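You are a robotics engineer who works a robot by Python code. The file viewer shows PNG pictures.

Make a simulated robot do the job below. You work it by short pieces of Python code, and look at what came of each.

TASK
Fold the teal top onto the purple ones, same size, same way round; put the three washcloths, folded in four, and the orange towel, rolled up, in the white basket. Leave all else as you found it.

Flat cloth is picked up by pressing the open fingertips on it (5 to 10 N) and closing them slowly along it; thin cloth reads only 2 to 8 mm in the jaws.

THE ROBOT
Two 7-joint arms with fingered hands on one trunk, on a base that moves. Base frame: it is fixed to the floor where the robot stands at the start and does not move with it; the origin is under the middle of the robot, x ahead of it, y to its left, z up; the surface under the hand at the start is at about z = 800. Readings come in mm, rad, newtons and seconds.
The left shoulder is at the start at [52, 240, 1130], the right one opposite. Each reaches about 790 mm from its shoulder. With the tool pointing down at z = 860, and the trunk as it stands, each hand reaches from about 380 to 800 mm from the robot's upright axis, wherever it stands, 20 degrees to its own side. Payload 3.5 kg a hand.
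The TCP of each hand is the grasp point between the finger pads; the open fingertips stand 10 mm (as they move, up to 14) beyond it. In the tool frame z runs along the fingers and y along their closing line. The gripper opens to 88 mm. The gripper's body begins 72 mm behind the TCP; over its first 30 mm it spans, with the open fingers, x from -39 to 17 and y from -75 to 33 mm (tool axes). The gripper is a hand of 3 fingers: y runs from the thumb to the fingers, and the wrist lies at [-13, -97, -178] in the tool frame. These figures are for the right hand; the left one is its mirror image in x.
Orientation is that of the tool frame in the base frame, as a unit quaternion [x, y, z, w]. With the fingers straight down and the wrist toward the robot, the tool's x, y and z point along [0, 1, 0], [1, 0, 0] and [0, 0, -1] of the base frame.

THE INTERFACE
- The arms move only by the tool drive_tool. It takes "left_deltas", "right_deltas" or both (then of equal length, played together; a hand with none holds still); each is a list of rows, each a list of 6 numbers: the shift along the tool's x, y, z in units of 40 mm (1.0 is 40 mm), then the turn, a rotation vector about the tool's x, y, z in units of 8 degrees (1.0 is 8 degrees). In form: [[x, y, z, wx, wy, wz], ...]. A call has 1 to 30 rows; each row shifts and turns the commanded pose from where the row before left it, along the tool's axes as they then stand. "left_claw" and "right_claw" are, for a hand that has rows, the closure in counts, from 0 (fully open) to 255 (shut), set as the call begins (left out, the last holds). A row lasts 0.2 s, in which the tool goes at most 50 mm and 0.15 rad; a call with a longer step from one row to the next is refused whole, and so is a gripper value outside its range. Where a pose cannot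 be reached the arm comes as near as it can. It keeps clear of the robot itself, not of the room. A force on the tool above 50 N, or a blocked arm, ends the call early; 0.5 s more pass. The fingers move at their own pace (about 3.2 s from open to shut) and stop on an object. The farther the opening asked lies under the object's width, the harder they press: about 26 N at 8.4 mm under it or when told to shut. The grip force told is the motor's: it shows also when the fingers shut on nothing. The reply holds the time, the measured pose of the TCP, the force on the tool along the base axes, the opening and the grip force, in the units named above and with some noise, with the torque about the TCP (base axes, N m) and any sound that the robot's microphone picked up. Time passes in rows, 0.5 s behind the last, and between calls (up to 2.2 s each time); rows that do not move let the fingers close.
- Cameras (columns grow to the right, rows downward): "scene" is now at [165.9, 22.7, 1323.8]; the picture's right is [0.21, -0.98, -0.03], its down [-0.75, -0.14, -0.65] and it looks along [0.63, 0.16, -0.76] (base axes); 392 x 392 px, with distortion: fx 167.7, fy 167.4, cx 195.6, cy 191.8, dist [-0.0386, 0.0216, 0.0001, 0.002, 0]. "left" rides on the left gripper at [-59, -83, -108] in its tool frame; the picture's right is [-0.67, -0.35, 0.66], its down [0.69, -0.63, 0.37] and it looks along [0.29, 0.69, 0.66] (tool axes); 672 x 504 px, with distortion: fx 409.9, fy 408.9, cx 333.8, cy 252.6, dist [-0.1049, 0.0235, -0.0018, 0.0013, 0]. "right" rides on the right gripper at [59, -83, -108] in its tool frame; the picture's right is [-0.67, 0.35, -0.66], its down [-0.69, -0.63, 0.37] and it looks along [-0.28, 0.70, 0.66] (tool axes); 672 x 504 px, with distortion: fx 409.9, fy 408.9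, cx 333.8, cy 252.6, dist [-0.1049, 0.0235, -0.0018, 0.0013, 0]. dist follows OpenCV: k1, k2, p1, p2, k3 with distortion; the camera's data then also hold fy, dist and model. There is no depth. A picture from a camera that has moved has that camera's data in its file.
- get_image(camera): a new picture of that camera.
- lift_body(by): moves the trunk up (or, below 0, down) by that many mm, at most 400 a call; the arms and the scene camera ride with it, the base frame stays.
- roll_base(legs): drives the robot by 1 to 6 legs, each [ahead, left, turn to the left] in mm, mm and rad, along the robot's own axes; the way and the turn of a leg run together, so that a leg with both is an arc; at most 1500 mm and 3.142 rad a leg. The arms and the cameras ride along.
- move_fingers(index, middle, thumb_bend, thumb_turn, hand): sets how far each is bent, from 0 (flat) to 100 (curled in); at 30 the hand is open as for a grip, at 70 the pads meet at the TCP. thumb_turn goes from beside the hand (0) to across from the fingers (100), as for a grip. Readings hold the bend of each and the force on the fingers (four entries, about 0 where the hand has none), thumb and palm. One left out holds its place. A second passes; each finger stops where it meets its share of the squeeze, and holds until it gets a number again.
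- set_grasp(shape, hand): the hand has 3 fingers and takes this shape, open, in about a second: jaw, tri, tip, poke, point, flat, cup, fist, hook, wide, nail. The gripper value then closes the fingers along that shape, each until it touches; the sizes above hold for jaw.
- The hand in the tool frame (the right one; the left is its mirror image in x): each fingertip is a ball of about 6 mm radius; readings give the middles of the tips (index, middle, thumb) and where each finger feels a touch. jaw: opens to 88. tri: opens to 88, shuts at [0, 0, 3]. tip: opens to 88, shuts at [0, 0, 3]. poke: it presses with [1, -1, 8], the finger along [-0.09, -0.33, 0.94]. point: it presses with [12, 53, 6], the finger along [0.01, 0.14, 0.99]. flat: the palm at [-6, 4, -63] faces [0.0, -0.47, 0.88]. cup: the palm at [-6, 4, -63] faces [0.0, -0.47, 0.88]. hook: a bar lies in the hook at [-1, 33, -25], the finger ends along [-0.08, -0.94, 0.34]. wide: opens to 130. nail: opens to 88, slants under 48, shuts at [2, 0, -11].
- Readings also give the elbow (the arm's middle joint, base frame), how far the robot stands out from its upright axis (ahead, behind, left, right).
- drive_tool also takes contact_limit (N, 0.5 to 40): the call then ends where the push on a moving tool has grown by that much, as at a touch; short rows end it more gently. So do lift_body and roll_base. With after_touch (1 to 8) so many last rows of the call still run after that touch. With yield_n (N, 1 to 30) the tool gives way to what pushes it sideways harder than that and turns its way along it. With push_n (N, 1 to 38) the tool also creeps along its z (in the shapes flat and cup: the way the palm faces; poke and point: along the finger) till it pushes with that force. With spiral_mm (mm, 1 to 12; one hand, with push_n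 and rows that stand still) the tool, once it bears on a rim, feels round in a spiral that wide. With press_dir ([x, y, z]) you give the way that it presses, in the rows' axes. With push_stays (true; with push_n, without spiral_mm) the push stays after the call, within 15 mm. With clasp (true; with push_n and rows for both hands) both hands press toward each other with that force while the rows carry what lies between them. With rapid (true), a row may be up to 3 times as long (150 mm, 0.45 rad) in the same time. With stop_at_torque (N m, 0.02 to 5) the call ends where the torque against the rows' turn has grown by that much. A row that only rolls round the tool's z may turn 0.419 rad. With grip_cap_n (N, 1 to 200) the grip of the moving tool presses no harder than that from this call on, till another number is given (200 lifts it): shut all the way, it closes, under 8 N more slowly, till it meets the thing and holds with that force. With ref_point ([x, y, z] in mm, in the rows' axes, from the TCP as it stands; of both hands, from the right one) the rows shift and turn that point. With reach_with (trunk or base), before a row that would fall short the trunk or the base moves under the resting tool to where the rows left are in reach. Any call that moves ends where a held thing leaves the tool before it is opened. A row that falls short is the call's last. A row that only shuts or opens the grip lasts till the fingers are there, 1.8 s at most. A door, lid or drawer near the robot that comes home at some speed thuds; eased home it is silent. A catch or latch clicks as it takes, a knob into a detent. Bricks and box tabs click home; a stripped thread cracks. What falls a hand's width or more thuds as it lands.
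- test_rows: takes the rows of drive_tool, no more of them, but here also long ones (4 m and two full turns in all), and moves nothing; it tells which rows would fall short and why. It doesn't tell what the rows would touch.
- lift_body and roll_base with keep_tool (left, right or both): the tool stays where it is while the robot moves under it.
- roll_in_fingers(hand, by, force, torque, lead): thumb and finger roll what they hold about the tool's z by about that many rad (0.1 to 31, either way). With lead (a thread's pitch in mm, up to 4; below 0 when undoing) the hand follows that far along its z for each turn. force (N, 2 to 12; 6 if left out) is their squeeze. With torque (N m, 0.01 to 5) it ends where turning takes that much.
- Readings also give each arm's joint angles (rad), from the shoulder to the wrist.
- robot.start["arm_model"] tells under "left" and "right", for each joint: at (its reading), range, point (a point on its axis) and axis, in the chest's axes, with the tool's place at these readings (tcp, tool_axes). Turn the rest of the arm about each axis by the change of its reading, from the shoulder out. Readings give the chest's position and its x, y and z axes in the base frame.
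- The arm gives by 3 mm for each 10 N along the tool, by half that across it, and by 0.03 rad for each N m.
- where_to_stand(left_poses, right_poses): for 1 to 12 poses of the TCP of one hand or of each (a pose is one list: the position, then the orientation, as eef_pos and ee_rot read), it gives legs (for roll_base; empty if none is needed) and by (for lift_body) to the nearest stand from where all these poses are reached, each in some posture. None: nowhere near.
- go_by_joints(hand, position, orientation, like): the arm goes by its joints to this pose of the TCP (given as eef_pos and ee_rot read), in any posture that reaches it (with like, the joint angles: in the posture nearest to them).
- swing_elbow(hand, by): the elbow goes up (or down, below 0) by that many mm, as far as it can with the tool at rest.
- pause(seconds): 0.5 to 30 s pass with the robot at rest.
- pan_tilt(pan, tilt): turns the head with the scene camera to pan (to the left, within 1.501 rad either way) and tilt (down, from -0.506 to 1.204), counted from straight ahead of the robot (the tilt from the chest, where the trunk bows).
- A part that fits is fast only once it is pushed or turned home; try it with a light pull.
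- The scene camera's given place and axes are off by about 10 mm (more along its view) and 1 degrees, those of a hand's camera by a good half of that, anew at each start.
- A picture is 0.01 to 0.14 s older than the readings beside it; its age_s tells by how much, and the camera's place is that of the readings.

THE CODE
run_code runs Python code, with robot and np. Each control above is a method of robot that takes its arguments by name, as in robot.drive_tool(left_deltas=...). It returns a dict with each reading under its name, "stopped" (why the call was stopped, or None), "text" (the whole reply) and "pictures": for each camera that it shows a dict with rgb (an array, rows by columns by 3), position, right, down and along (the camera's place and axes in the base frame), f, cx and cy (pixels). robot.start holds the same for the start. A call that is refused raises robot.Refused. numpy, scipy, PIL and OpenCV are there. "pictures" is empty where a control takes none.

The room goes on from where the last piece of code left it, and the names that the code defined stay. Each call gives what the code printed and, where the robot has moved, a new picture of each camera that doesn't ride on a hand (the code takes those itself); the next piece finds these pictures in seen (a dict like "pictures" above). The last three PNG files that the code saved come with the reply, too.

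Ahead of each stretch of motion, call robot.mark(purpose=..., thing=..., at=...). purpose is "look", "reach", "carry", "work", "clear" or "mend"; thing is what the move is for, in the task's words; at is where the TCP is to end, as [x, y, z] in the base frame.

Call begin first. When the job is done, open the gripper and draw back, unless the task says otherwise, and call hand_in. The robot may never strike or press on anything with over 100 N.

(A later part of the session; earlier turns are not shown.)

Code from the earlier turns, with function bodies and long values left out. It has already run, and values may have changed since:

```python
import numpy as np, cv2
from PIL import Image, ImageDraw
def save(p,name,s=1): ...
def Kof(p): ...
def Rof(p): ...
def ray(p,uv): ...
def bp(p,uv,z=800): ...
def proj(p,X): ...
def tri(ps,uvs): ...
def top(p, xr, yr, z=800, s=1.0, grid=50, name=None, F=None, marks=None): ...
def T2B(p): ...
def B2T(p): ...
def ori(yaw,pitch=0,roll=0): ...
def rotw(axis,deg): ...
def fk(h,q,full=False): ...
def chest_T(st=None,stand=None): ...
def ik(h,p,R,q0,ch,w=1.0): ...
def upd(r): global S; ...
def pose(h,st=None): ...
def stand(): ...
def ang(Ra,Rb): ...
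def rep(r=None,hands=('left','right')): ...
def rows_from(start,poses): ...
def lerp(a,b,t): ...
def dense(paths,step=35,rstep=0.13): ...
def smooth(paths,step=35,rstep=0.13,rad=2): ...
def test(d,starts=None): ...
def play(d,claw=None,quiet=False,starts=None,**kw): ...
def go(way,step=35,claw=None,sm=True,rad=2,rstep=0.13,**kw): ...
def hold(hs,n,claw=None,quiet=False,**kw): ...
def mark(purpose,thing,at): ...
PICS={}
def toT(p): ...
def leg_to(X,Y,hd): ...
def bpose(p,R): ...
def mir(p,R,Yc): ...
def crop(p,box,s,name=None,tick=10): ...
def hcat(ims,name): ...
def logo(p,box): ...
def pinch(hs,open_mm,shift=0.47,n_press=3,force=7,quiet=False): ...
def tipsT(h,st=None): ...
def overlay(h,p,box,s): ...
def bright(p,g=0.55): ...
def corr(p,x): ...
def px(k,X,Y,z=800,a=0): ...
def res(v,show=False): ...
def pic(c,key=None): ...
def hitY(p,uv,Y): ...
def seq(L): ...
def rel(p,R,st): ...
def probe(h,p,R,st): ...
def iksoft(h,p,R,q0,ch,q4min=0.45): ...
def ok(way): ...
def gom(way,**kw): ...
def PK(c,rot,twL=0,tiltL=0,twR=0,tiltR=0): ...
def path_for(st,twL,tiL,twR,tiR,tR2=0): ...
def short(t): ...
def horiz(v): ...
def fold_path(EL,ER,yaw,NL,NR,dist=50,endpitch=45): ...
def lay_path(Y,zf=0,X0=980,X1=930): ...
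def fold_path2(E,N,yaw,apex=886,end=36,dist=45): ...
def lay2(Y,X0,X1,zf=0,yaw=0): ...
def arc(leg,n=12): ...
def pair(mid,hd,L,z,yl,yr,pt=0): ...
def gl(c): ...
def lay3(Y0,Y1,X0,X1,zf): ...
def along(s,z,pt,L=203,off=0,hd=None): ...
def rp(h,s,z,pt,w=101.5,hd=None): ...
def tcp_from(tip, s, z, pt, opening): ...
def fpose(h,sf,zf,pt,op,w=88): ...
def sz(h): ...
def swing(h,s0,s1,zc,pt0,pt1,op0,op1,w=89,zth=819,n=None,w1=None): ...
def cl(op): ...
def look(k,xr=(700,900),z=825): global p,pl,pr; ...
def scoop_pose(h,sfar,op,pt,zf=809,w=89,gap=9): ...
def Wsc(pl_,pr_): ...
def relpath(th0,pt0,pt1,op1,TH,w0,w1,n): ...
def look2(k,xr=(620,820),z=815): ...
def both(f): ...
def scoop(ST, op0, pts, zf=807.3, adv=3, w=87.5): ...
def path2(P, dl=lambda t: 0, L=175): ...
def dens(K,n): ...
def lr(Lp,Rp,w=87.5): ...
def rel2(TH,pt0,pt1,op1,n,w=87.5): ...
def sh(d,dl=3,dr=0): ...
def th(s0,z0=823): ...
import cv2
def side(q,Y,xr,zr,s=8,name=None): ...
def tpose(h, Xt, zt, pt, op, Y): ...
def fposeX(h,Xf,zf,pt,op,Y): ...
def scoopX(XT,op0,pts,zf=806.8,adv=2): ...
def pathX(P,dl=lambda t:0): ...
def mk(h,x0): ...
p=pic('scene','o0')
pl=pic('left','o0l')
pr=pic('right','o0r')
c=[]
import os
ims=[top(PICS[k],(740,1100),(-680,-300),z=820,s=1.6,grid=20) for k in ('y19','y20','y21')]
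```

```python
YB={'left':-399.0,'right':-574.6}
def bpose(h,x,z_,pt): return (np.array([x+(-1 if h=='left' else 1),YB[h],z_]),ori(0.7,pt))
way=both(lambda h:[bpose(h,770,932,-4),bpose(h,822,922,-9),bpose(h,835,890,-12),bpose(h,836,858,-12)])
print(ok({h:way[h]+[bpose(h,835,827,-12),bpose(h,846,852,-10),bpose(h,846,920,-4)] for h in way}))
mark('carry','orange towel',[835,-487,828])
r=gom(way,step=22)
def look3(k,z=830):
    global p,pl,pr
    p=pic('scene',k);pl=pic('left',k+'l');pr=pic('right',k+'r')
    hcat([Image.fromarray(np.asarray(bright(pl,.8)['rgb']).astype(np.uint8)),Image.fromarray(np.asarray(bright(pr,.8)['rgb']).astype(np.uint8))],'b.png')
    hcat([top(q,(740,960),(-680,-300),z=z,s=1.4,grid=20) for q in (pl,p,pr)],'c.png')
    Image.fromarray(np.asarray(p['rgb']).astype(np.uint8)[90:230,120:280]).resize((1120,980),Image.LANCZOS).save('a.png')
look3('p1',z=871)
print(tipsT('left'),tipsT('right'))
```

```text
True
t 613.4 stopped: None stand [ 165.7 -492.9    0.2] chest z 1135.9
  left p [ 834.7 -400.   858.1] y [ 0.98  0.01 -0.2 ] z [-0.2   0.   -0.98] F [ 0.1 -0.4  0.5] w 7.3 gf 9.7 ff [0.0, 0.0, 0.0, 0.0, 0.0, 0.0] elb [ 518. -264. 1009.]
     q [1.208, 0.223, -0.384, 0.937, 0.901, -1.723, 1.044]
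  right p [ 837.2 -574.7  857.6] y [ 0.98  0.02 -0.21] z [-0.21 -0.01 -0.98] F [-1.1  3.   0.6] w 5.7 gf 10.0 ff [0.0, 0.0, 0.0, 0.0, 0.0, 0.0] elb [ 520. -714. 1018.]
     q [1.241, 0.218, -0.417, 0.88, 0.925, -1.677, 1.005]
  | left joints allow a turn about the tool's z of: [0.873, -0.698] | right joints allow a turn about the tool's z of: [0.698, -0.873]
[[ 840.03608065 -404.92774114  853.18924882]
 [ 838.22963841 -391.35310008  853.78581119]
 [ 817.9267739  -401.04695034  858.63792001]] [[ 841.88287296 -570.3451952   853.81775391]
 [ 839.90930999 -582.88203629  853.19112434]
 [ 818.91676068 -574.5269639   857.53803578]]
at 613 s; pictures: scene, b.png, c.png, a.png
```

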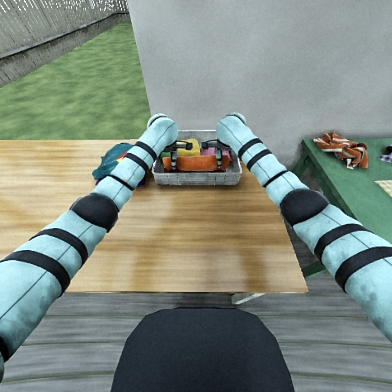

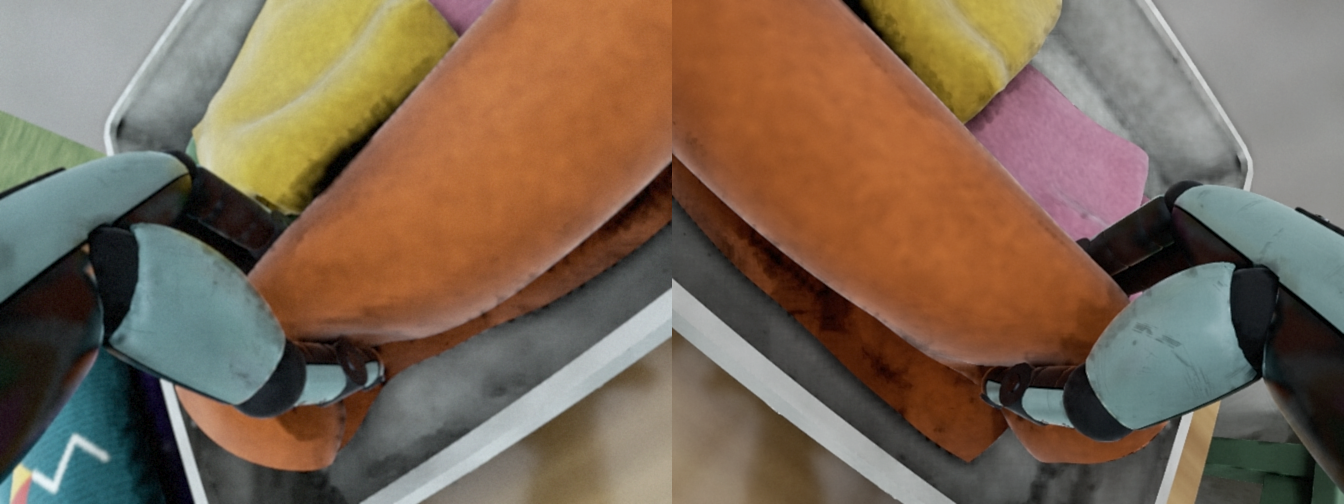

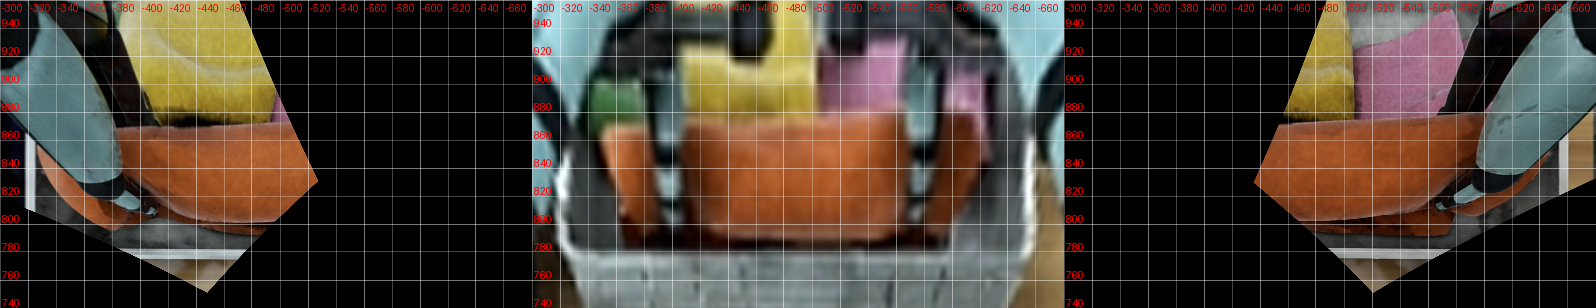

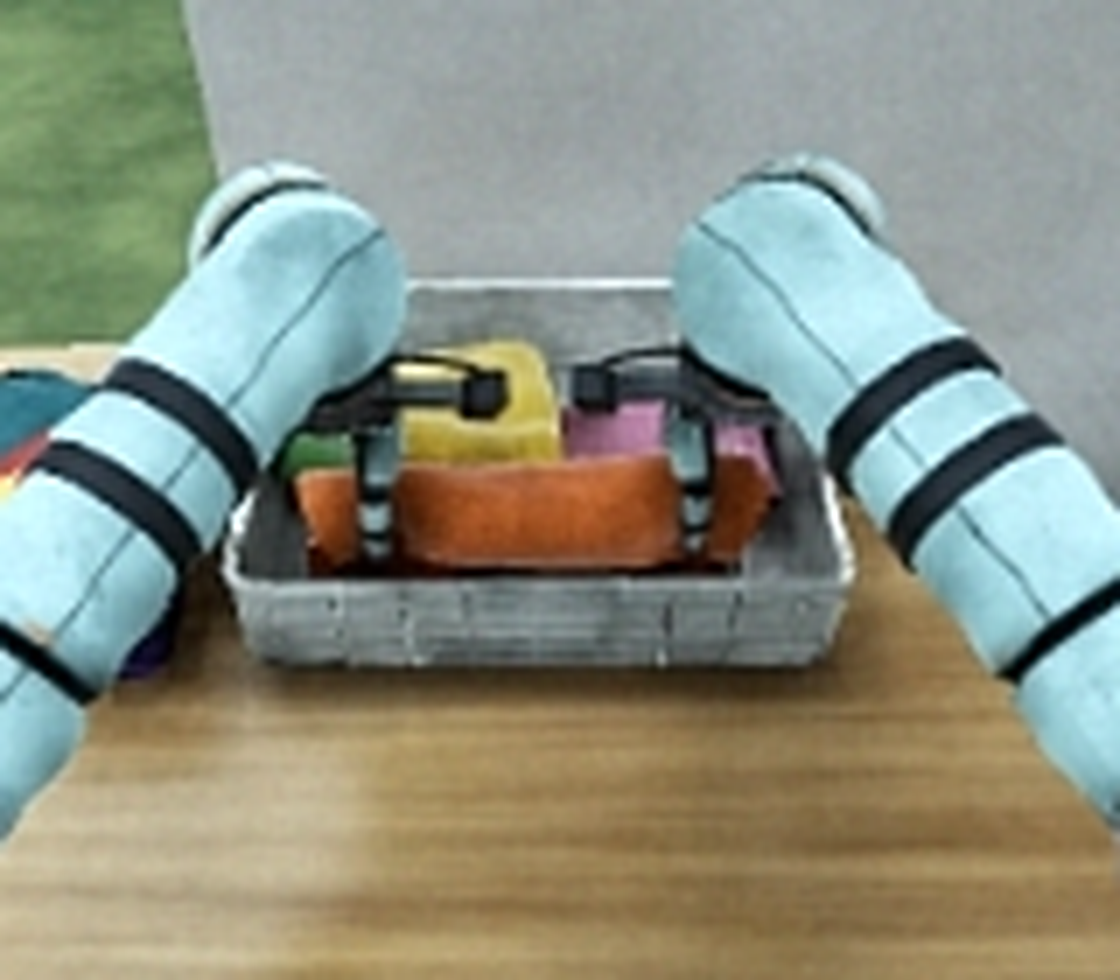

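```python
d=both(lambda h:[bpose(h,837,851,-12),bpose(h,838,843,-12),bpose(h,838,836,-12),bpose(h,837,830,-12),bpose(h,836,826,-12)])
r=play(d)
look3('p2',z=830)
print(tipsT('left'),tipsT('right'))
```

```text
t 614.9 stopped: None stand [ 165.7 -492.9    0.1] chest z 1135.9
  left p [ 834.3 -398.8  826.4] y [ 0.98  0.01 -0.21] z [-0.21 -0.01 -0.98] F [ 0.9 -2.   0.7] w 7.3 gf 10.1 ff [0.0, 0.0, 0.0, 0.0, 0.0, 0.1] elb [ 513. -265. 1002.]
     q [1.185, 0.213, -0.407, 0.873, 0.862, -1.614, 0.995]
  right p [ 837.5 -574.1  825.8] y [ 0.98  0.01 -0.21] z [-0.21  0.01 -0.98] F [-0.1  2.   0.5] w 5.7 gf 10.4 ff [0.0, 0.0, 0.1, 0.0, 0.0, 0.1] elb [ 515. -711. 1010.]
     q [1.218, 0.201, -0.442, 0.815, 0.878, -1.562, 0.967]
  | left joints allow a turn about the tool's z of: [0.873, -0.698] | right joints allow a turn about the tool's z of: [0.524, -0.698]
[[ 839.62152487 -403.76996188  821.4772658 ]
 [ 837.82642632 -390.19022648  821.98560372]
 [ 817.5658482  -399.83627946  827.10250084]] [[ 842.15028446 -569.78638341  822.06798688]
 [ 840.03529011 -582.29198259  821.29546628]
 [ 819.13879339 -573.75188232  825.74441135]]
at 615 s; pictures: scene, b.png, c.png, a.png
```

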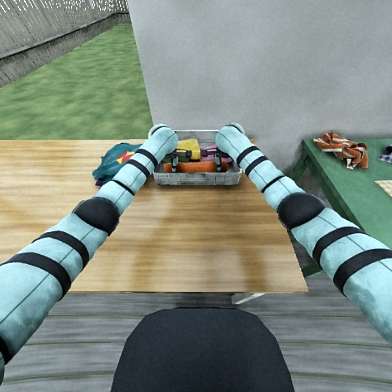

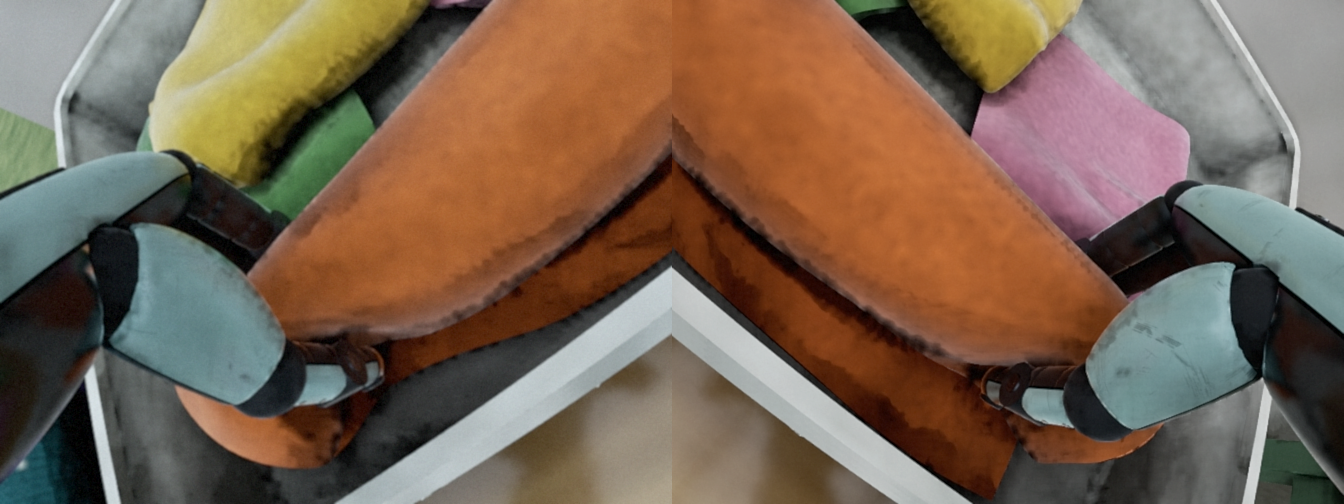

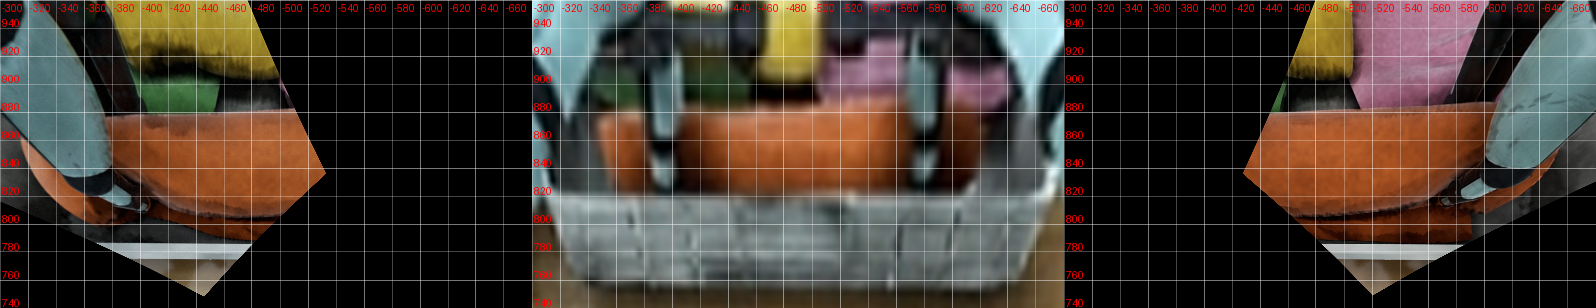

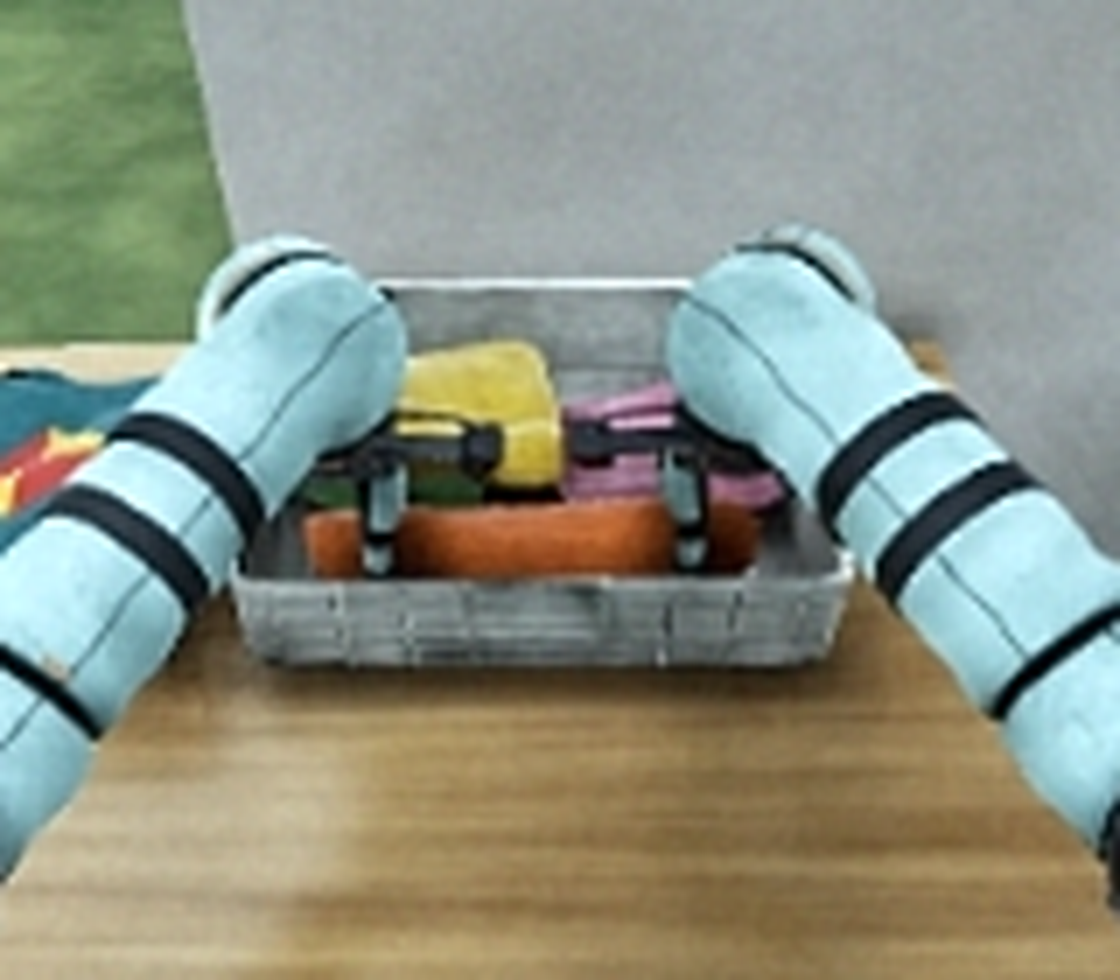

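```python
mark('clear','orange towel',[842,-487,925])
rows=[(834,826,-12)]*3+[(834,826.5,-12)]*2+[(834,827,-12),(834.5,828,-12),(835,830,-12),(837,834,-12),(839,839,-12),(841,845,-11),(843,852,-11),(844,860,-10),(844,871,-9),(844,885,-8),(843,902,-6),(842,918,-4),(842,926,-3)]
d=both(lambda h:[bpose(h,*q) for q in rows])
print(ok(d))
r=play(d,claw=cl(74))
look3('p3',z=830)
```

```text
True
t 619.0 stopped: None stand [ 165.7 -492.9    0.2] chest z 1135.7
  left p [ 840.2 -398.3  925.6] y [ 1.    0.01 -0.05] z [-0.05  0.   -1.  ] F [-0.1 -0.1 -1.2] w 75.6 gf 0.0 ff [0.0, 0.0, 0.1, 0.0, 0.0, 0.0] elb [ 518. -245. 1011.]
     q [1.199, 0.281, -0.374, 1.178, 0.901, -1.824, 1.141]
  right p [ 842.3 -575.   926.3] y [ 1.    0.01 -0.05] z [-0.05 -0.01 -1.  ] F [-0.4  1.1 -0.1] w 71.6 gf 0.1 ff [0.0, 0.0, 0.0, 0.1, 0.0, 0.0] elb [ 520. -734. 1018.]
     q [1.229, 0.279, -0.412, 1.141, 0.918, -1.789, 1.121]
  | left joints allow a turn about the tool's z of: [1.222, -1.047] | right joints allow a turn about the tool's z of: [1.047, -1.222]
at 619 s; pictures: scene, b.png, c.png, a.png
```

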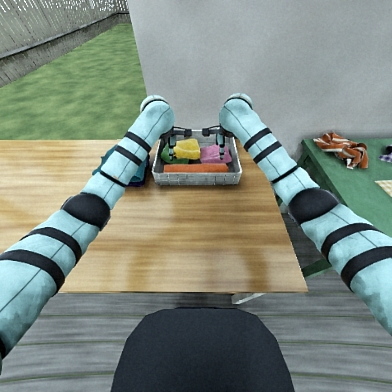

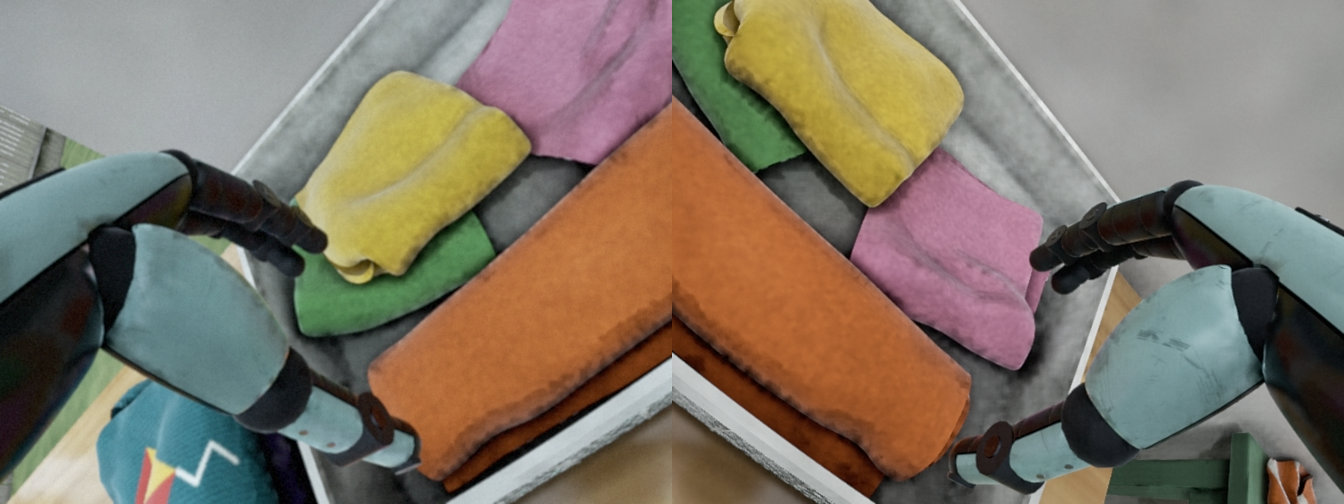

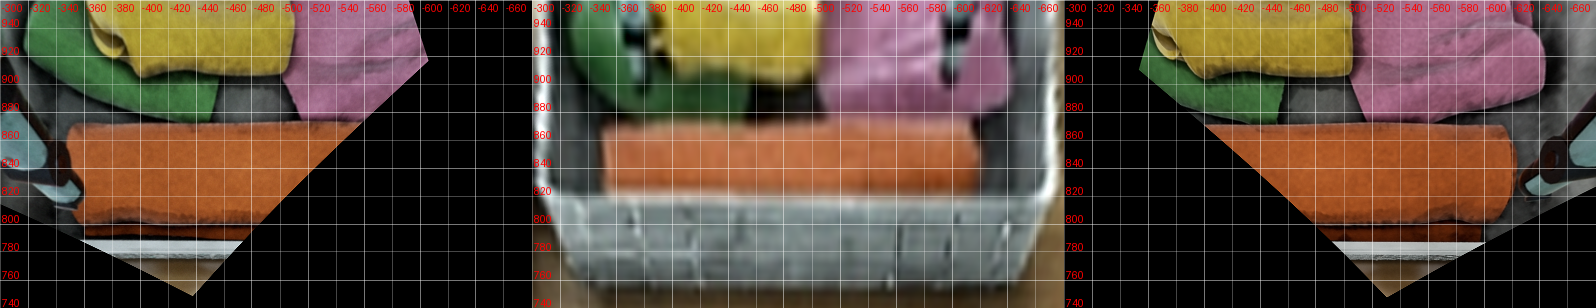

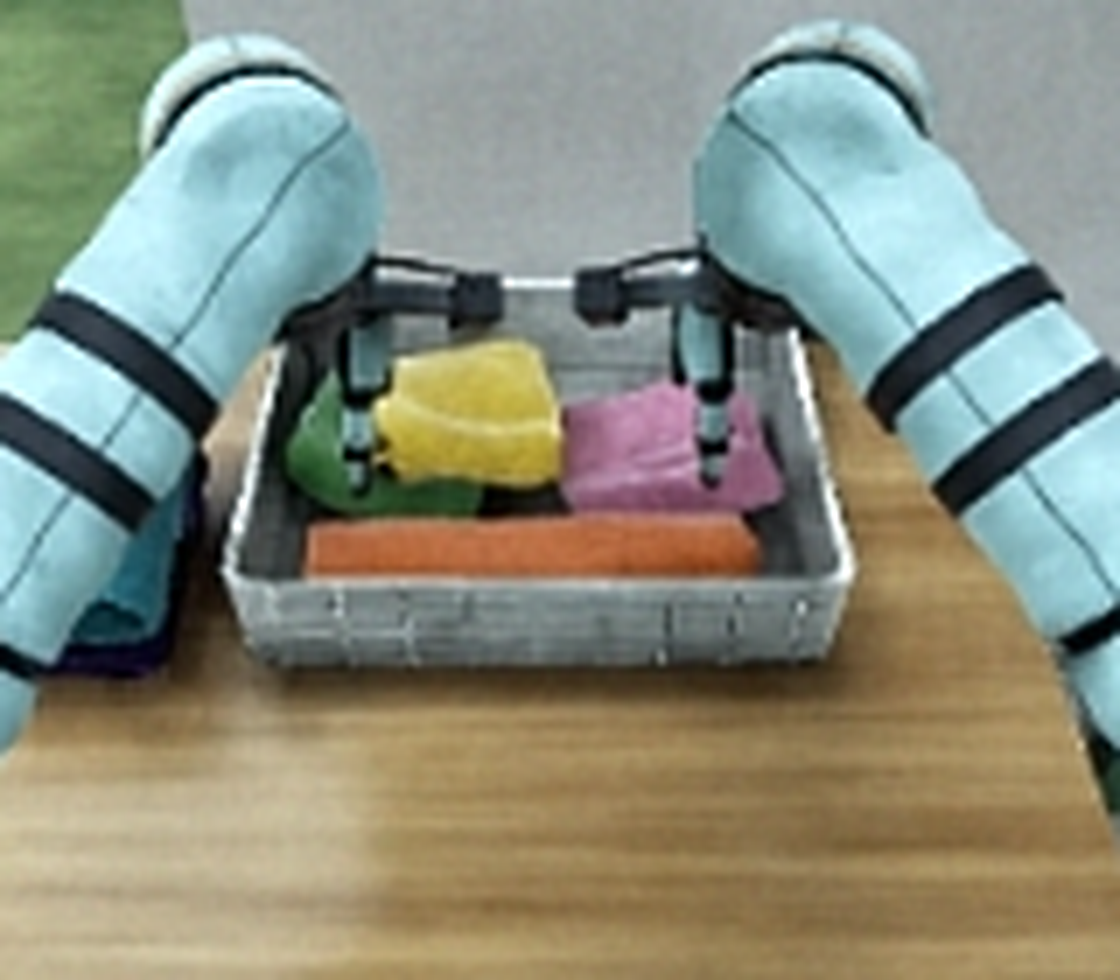

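```python
way={'left':[(np.array([770,-360,975.]),ori(0,6)),(np.array([650,-300,1000.]),ori(0,14))],
     'right':[(np.array([815,-640,965.]),ori(18,6)),(np.array([770,-715,975.]),ori(36,12))]}
print(ok(way))
mark('clear','orange towel',[710,-500,990])
r=gom(way,claw=0)
p=pic('scene','f1');pl=pic('left','f1l');pr=pic('right','f1r')
save(bright(pr,.8),'b.png',2);save(bright(pl,.8),'c.png',2)
Image.fromarray(np.asarray(p['rgb']).astype(np.uint8)[90:230,70:270]).resize((1400,980),Image.LANCZOS).save('a.png')
```

```text
True
t 621.4 stopped: None stand [ 165.7 -492.9    0.2] chest z 1135.9
  left p [ 650.6 -300.3 1000.4] y [ 0.97 -0.01  0.24] z [ 0.24 -0.01 -0.97] F [ 0.1 -0.4  0.1] w 80.2 gf 0.1 ff [0.0, 0.0, 0.0, 0.1, 0.0, 0.1] elb [ 419. -160.  910.]
     q [0.696, 0.415, -0.11, 2.368, 1.265, -2.553, 1.527]
  right p [ 769.9 -715.7  974.2] y [0.79 0.57 0.21] z [ 0.17  0.13 -0.98] F [ 0.8 -0.4 -1.1] w 85.6 gf 0.2 ff [0.1, 0.0, 0.1, 0.0, 0.0, 0.0] elb [ 440. -888.  975.]
     q [0.826, 0.695, -0.093, 1.682, 1.492, -1.627, 0.34]
  | left joints allow a turn about the tool's z of: [2.967, -0.175] | right joints allow a turn about the tool's z of: [2.793, -2.094]
at 622 s; pictures: scene, b.png, c.png, a.png
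```

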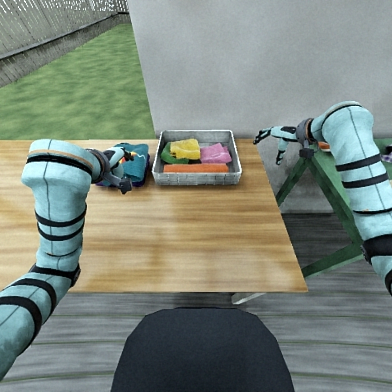

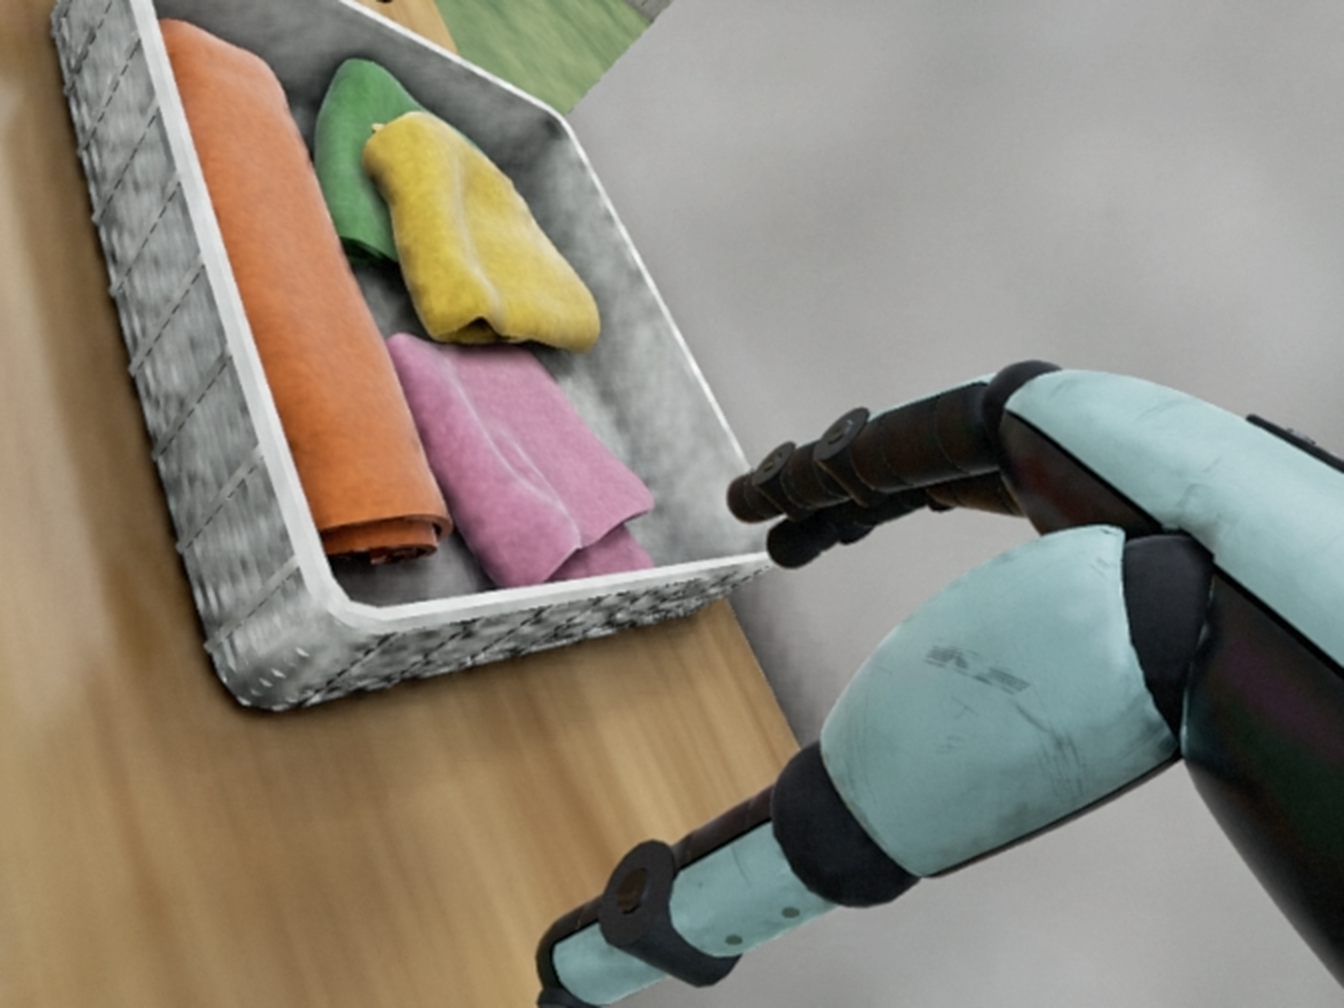

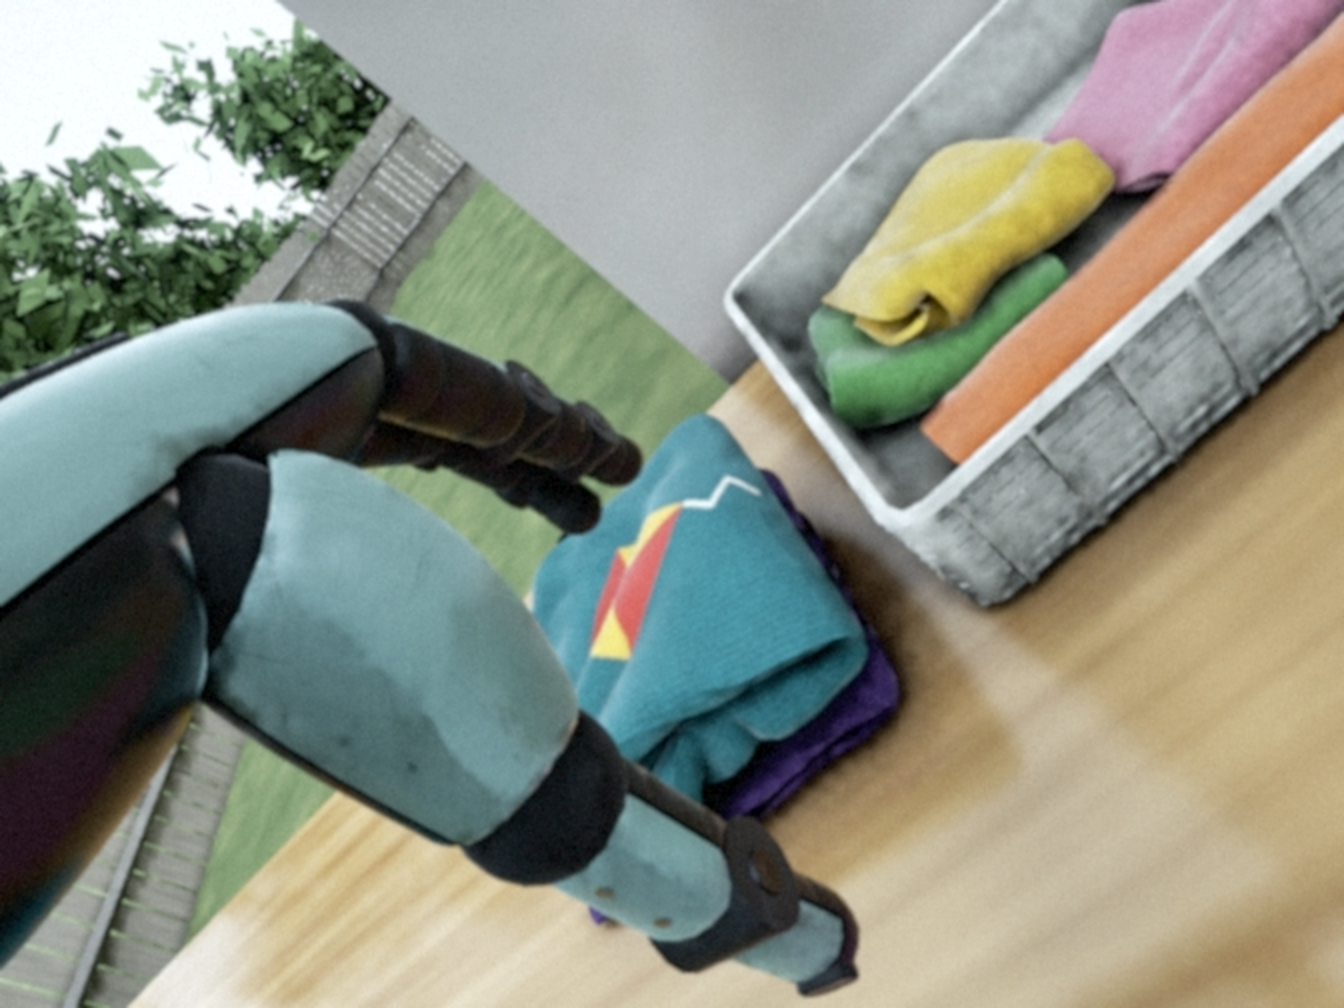

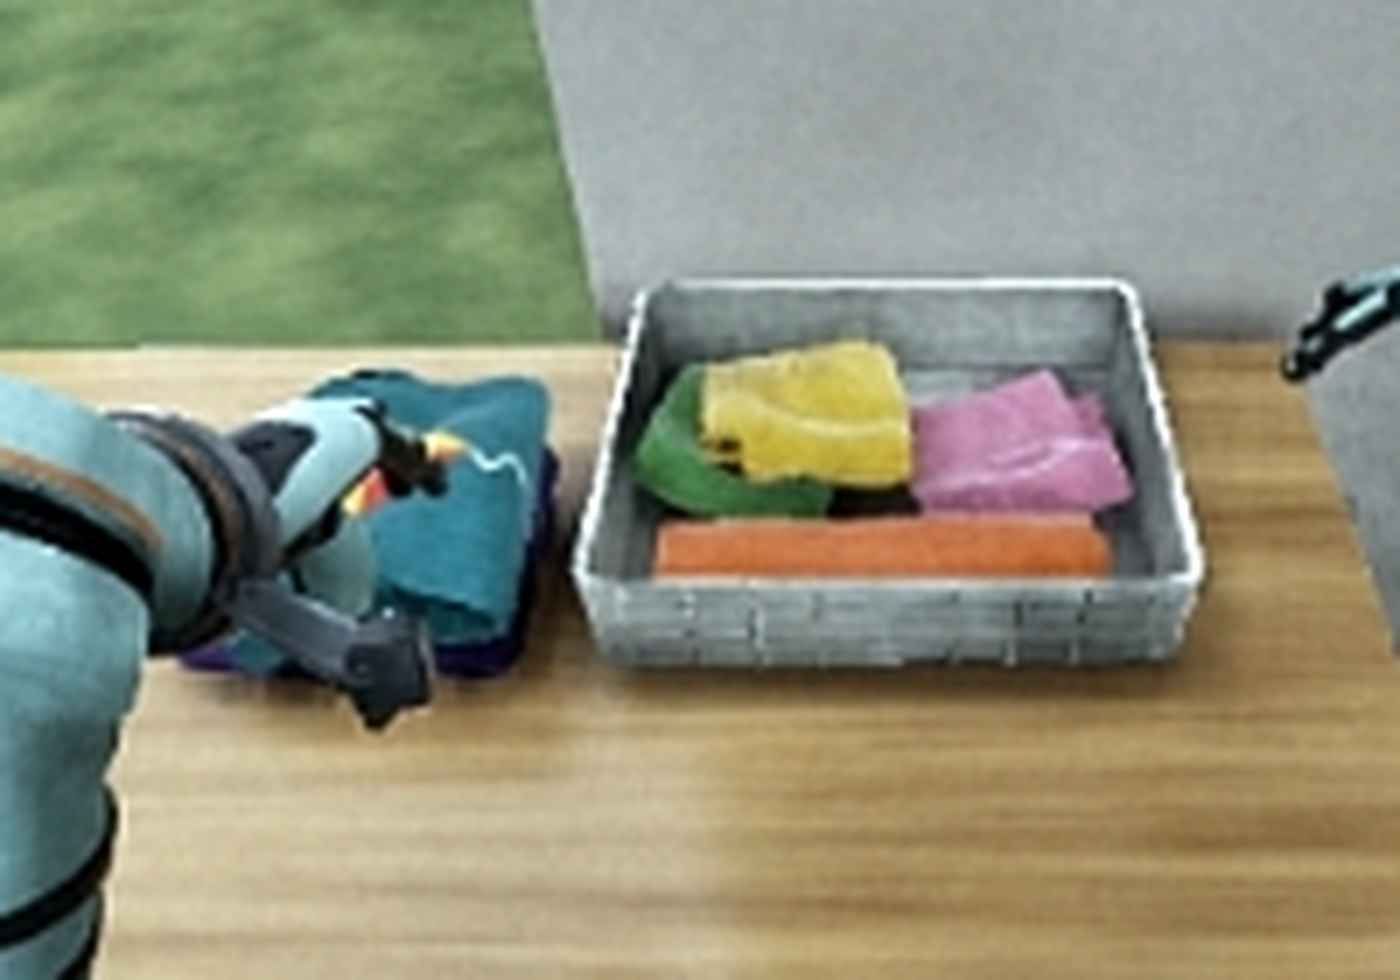

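```python
pr2=pic('right','f2r');p2=pic('scene','f2')
a=np.asarray(pr['rgb']).astype(float);b=np.asarray(pr2['rgb']).astype(float)
print('mean change in basket view',np.abs(cv2.GaussianBlur(a,(5,5),0)-cv2.GaussianBlur(b,(5,5),0))[0:300,80:330].mean())
side(bright(pr2,.55),-606,(780,900),(795,875),s=8,name='e.png')
hcat([top(PICS[k],(720,1000),(-320,-40),z=870,s=2,grid=20) for k in ('s_now','f1l','f2') if k in PICS],'g.png')
```

```text
mean change in basket view 4.210494114583334
at 625 s; pictures: e.png, g.png
```

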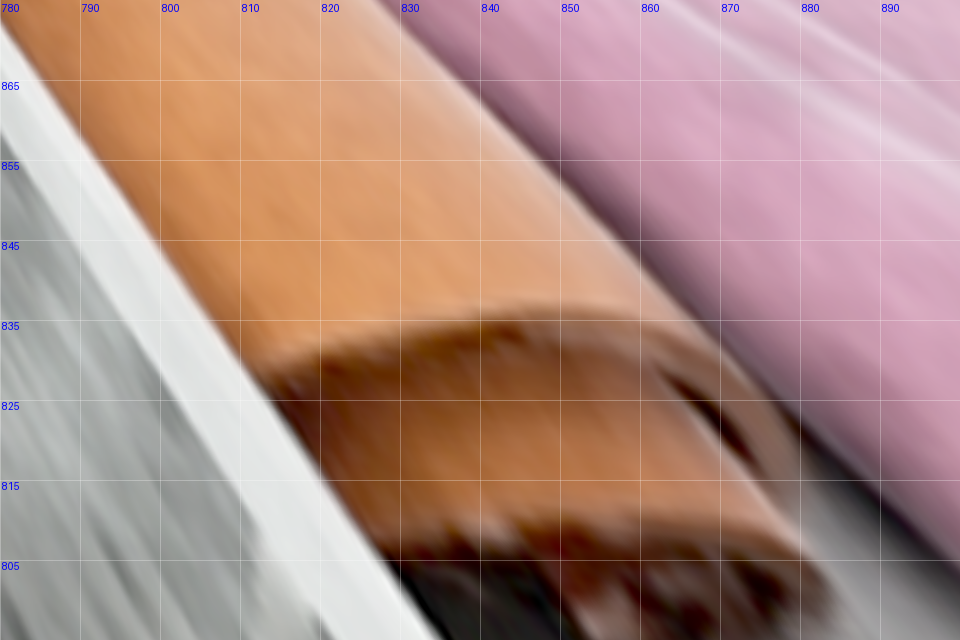

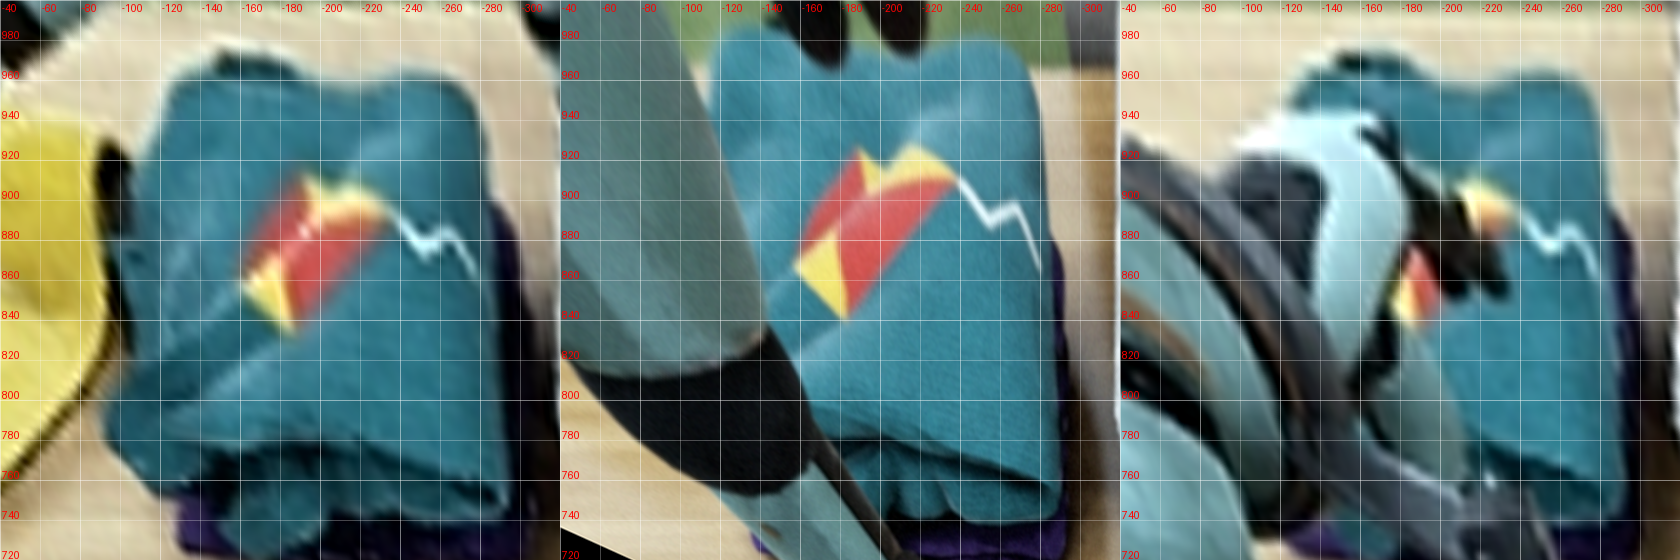

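Request:
hand_in()

```text
Handed in.
```

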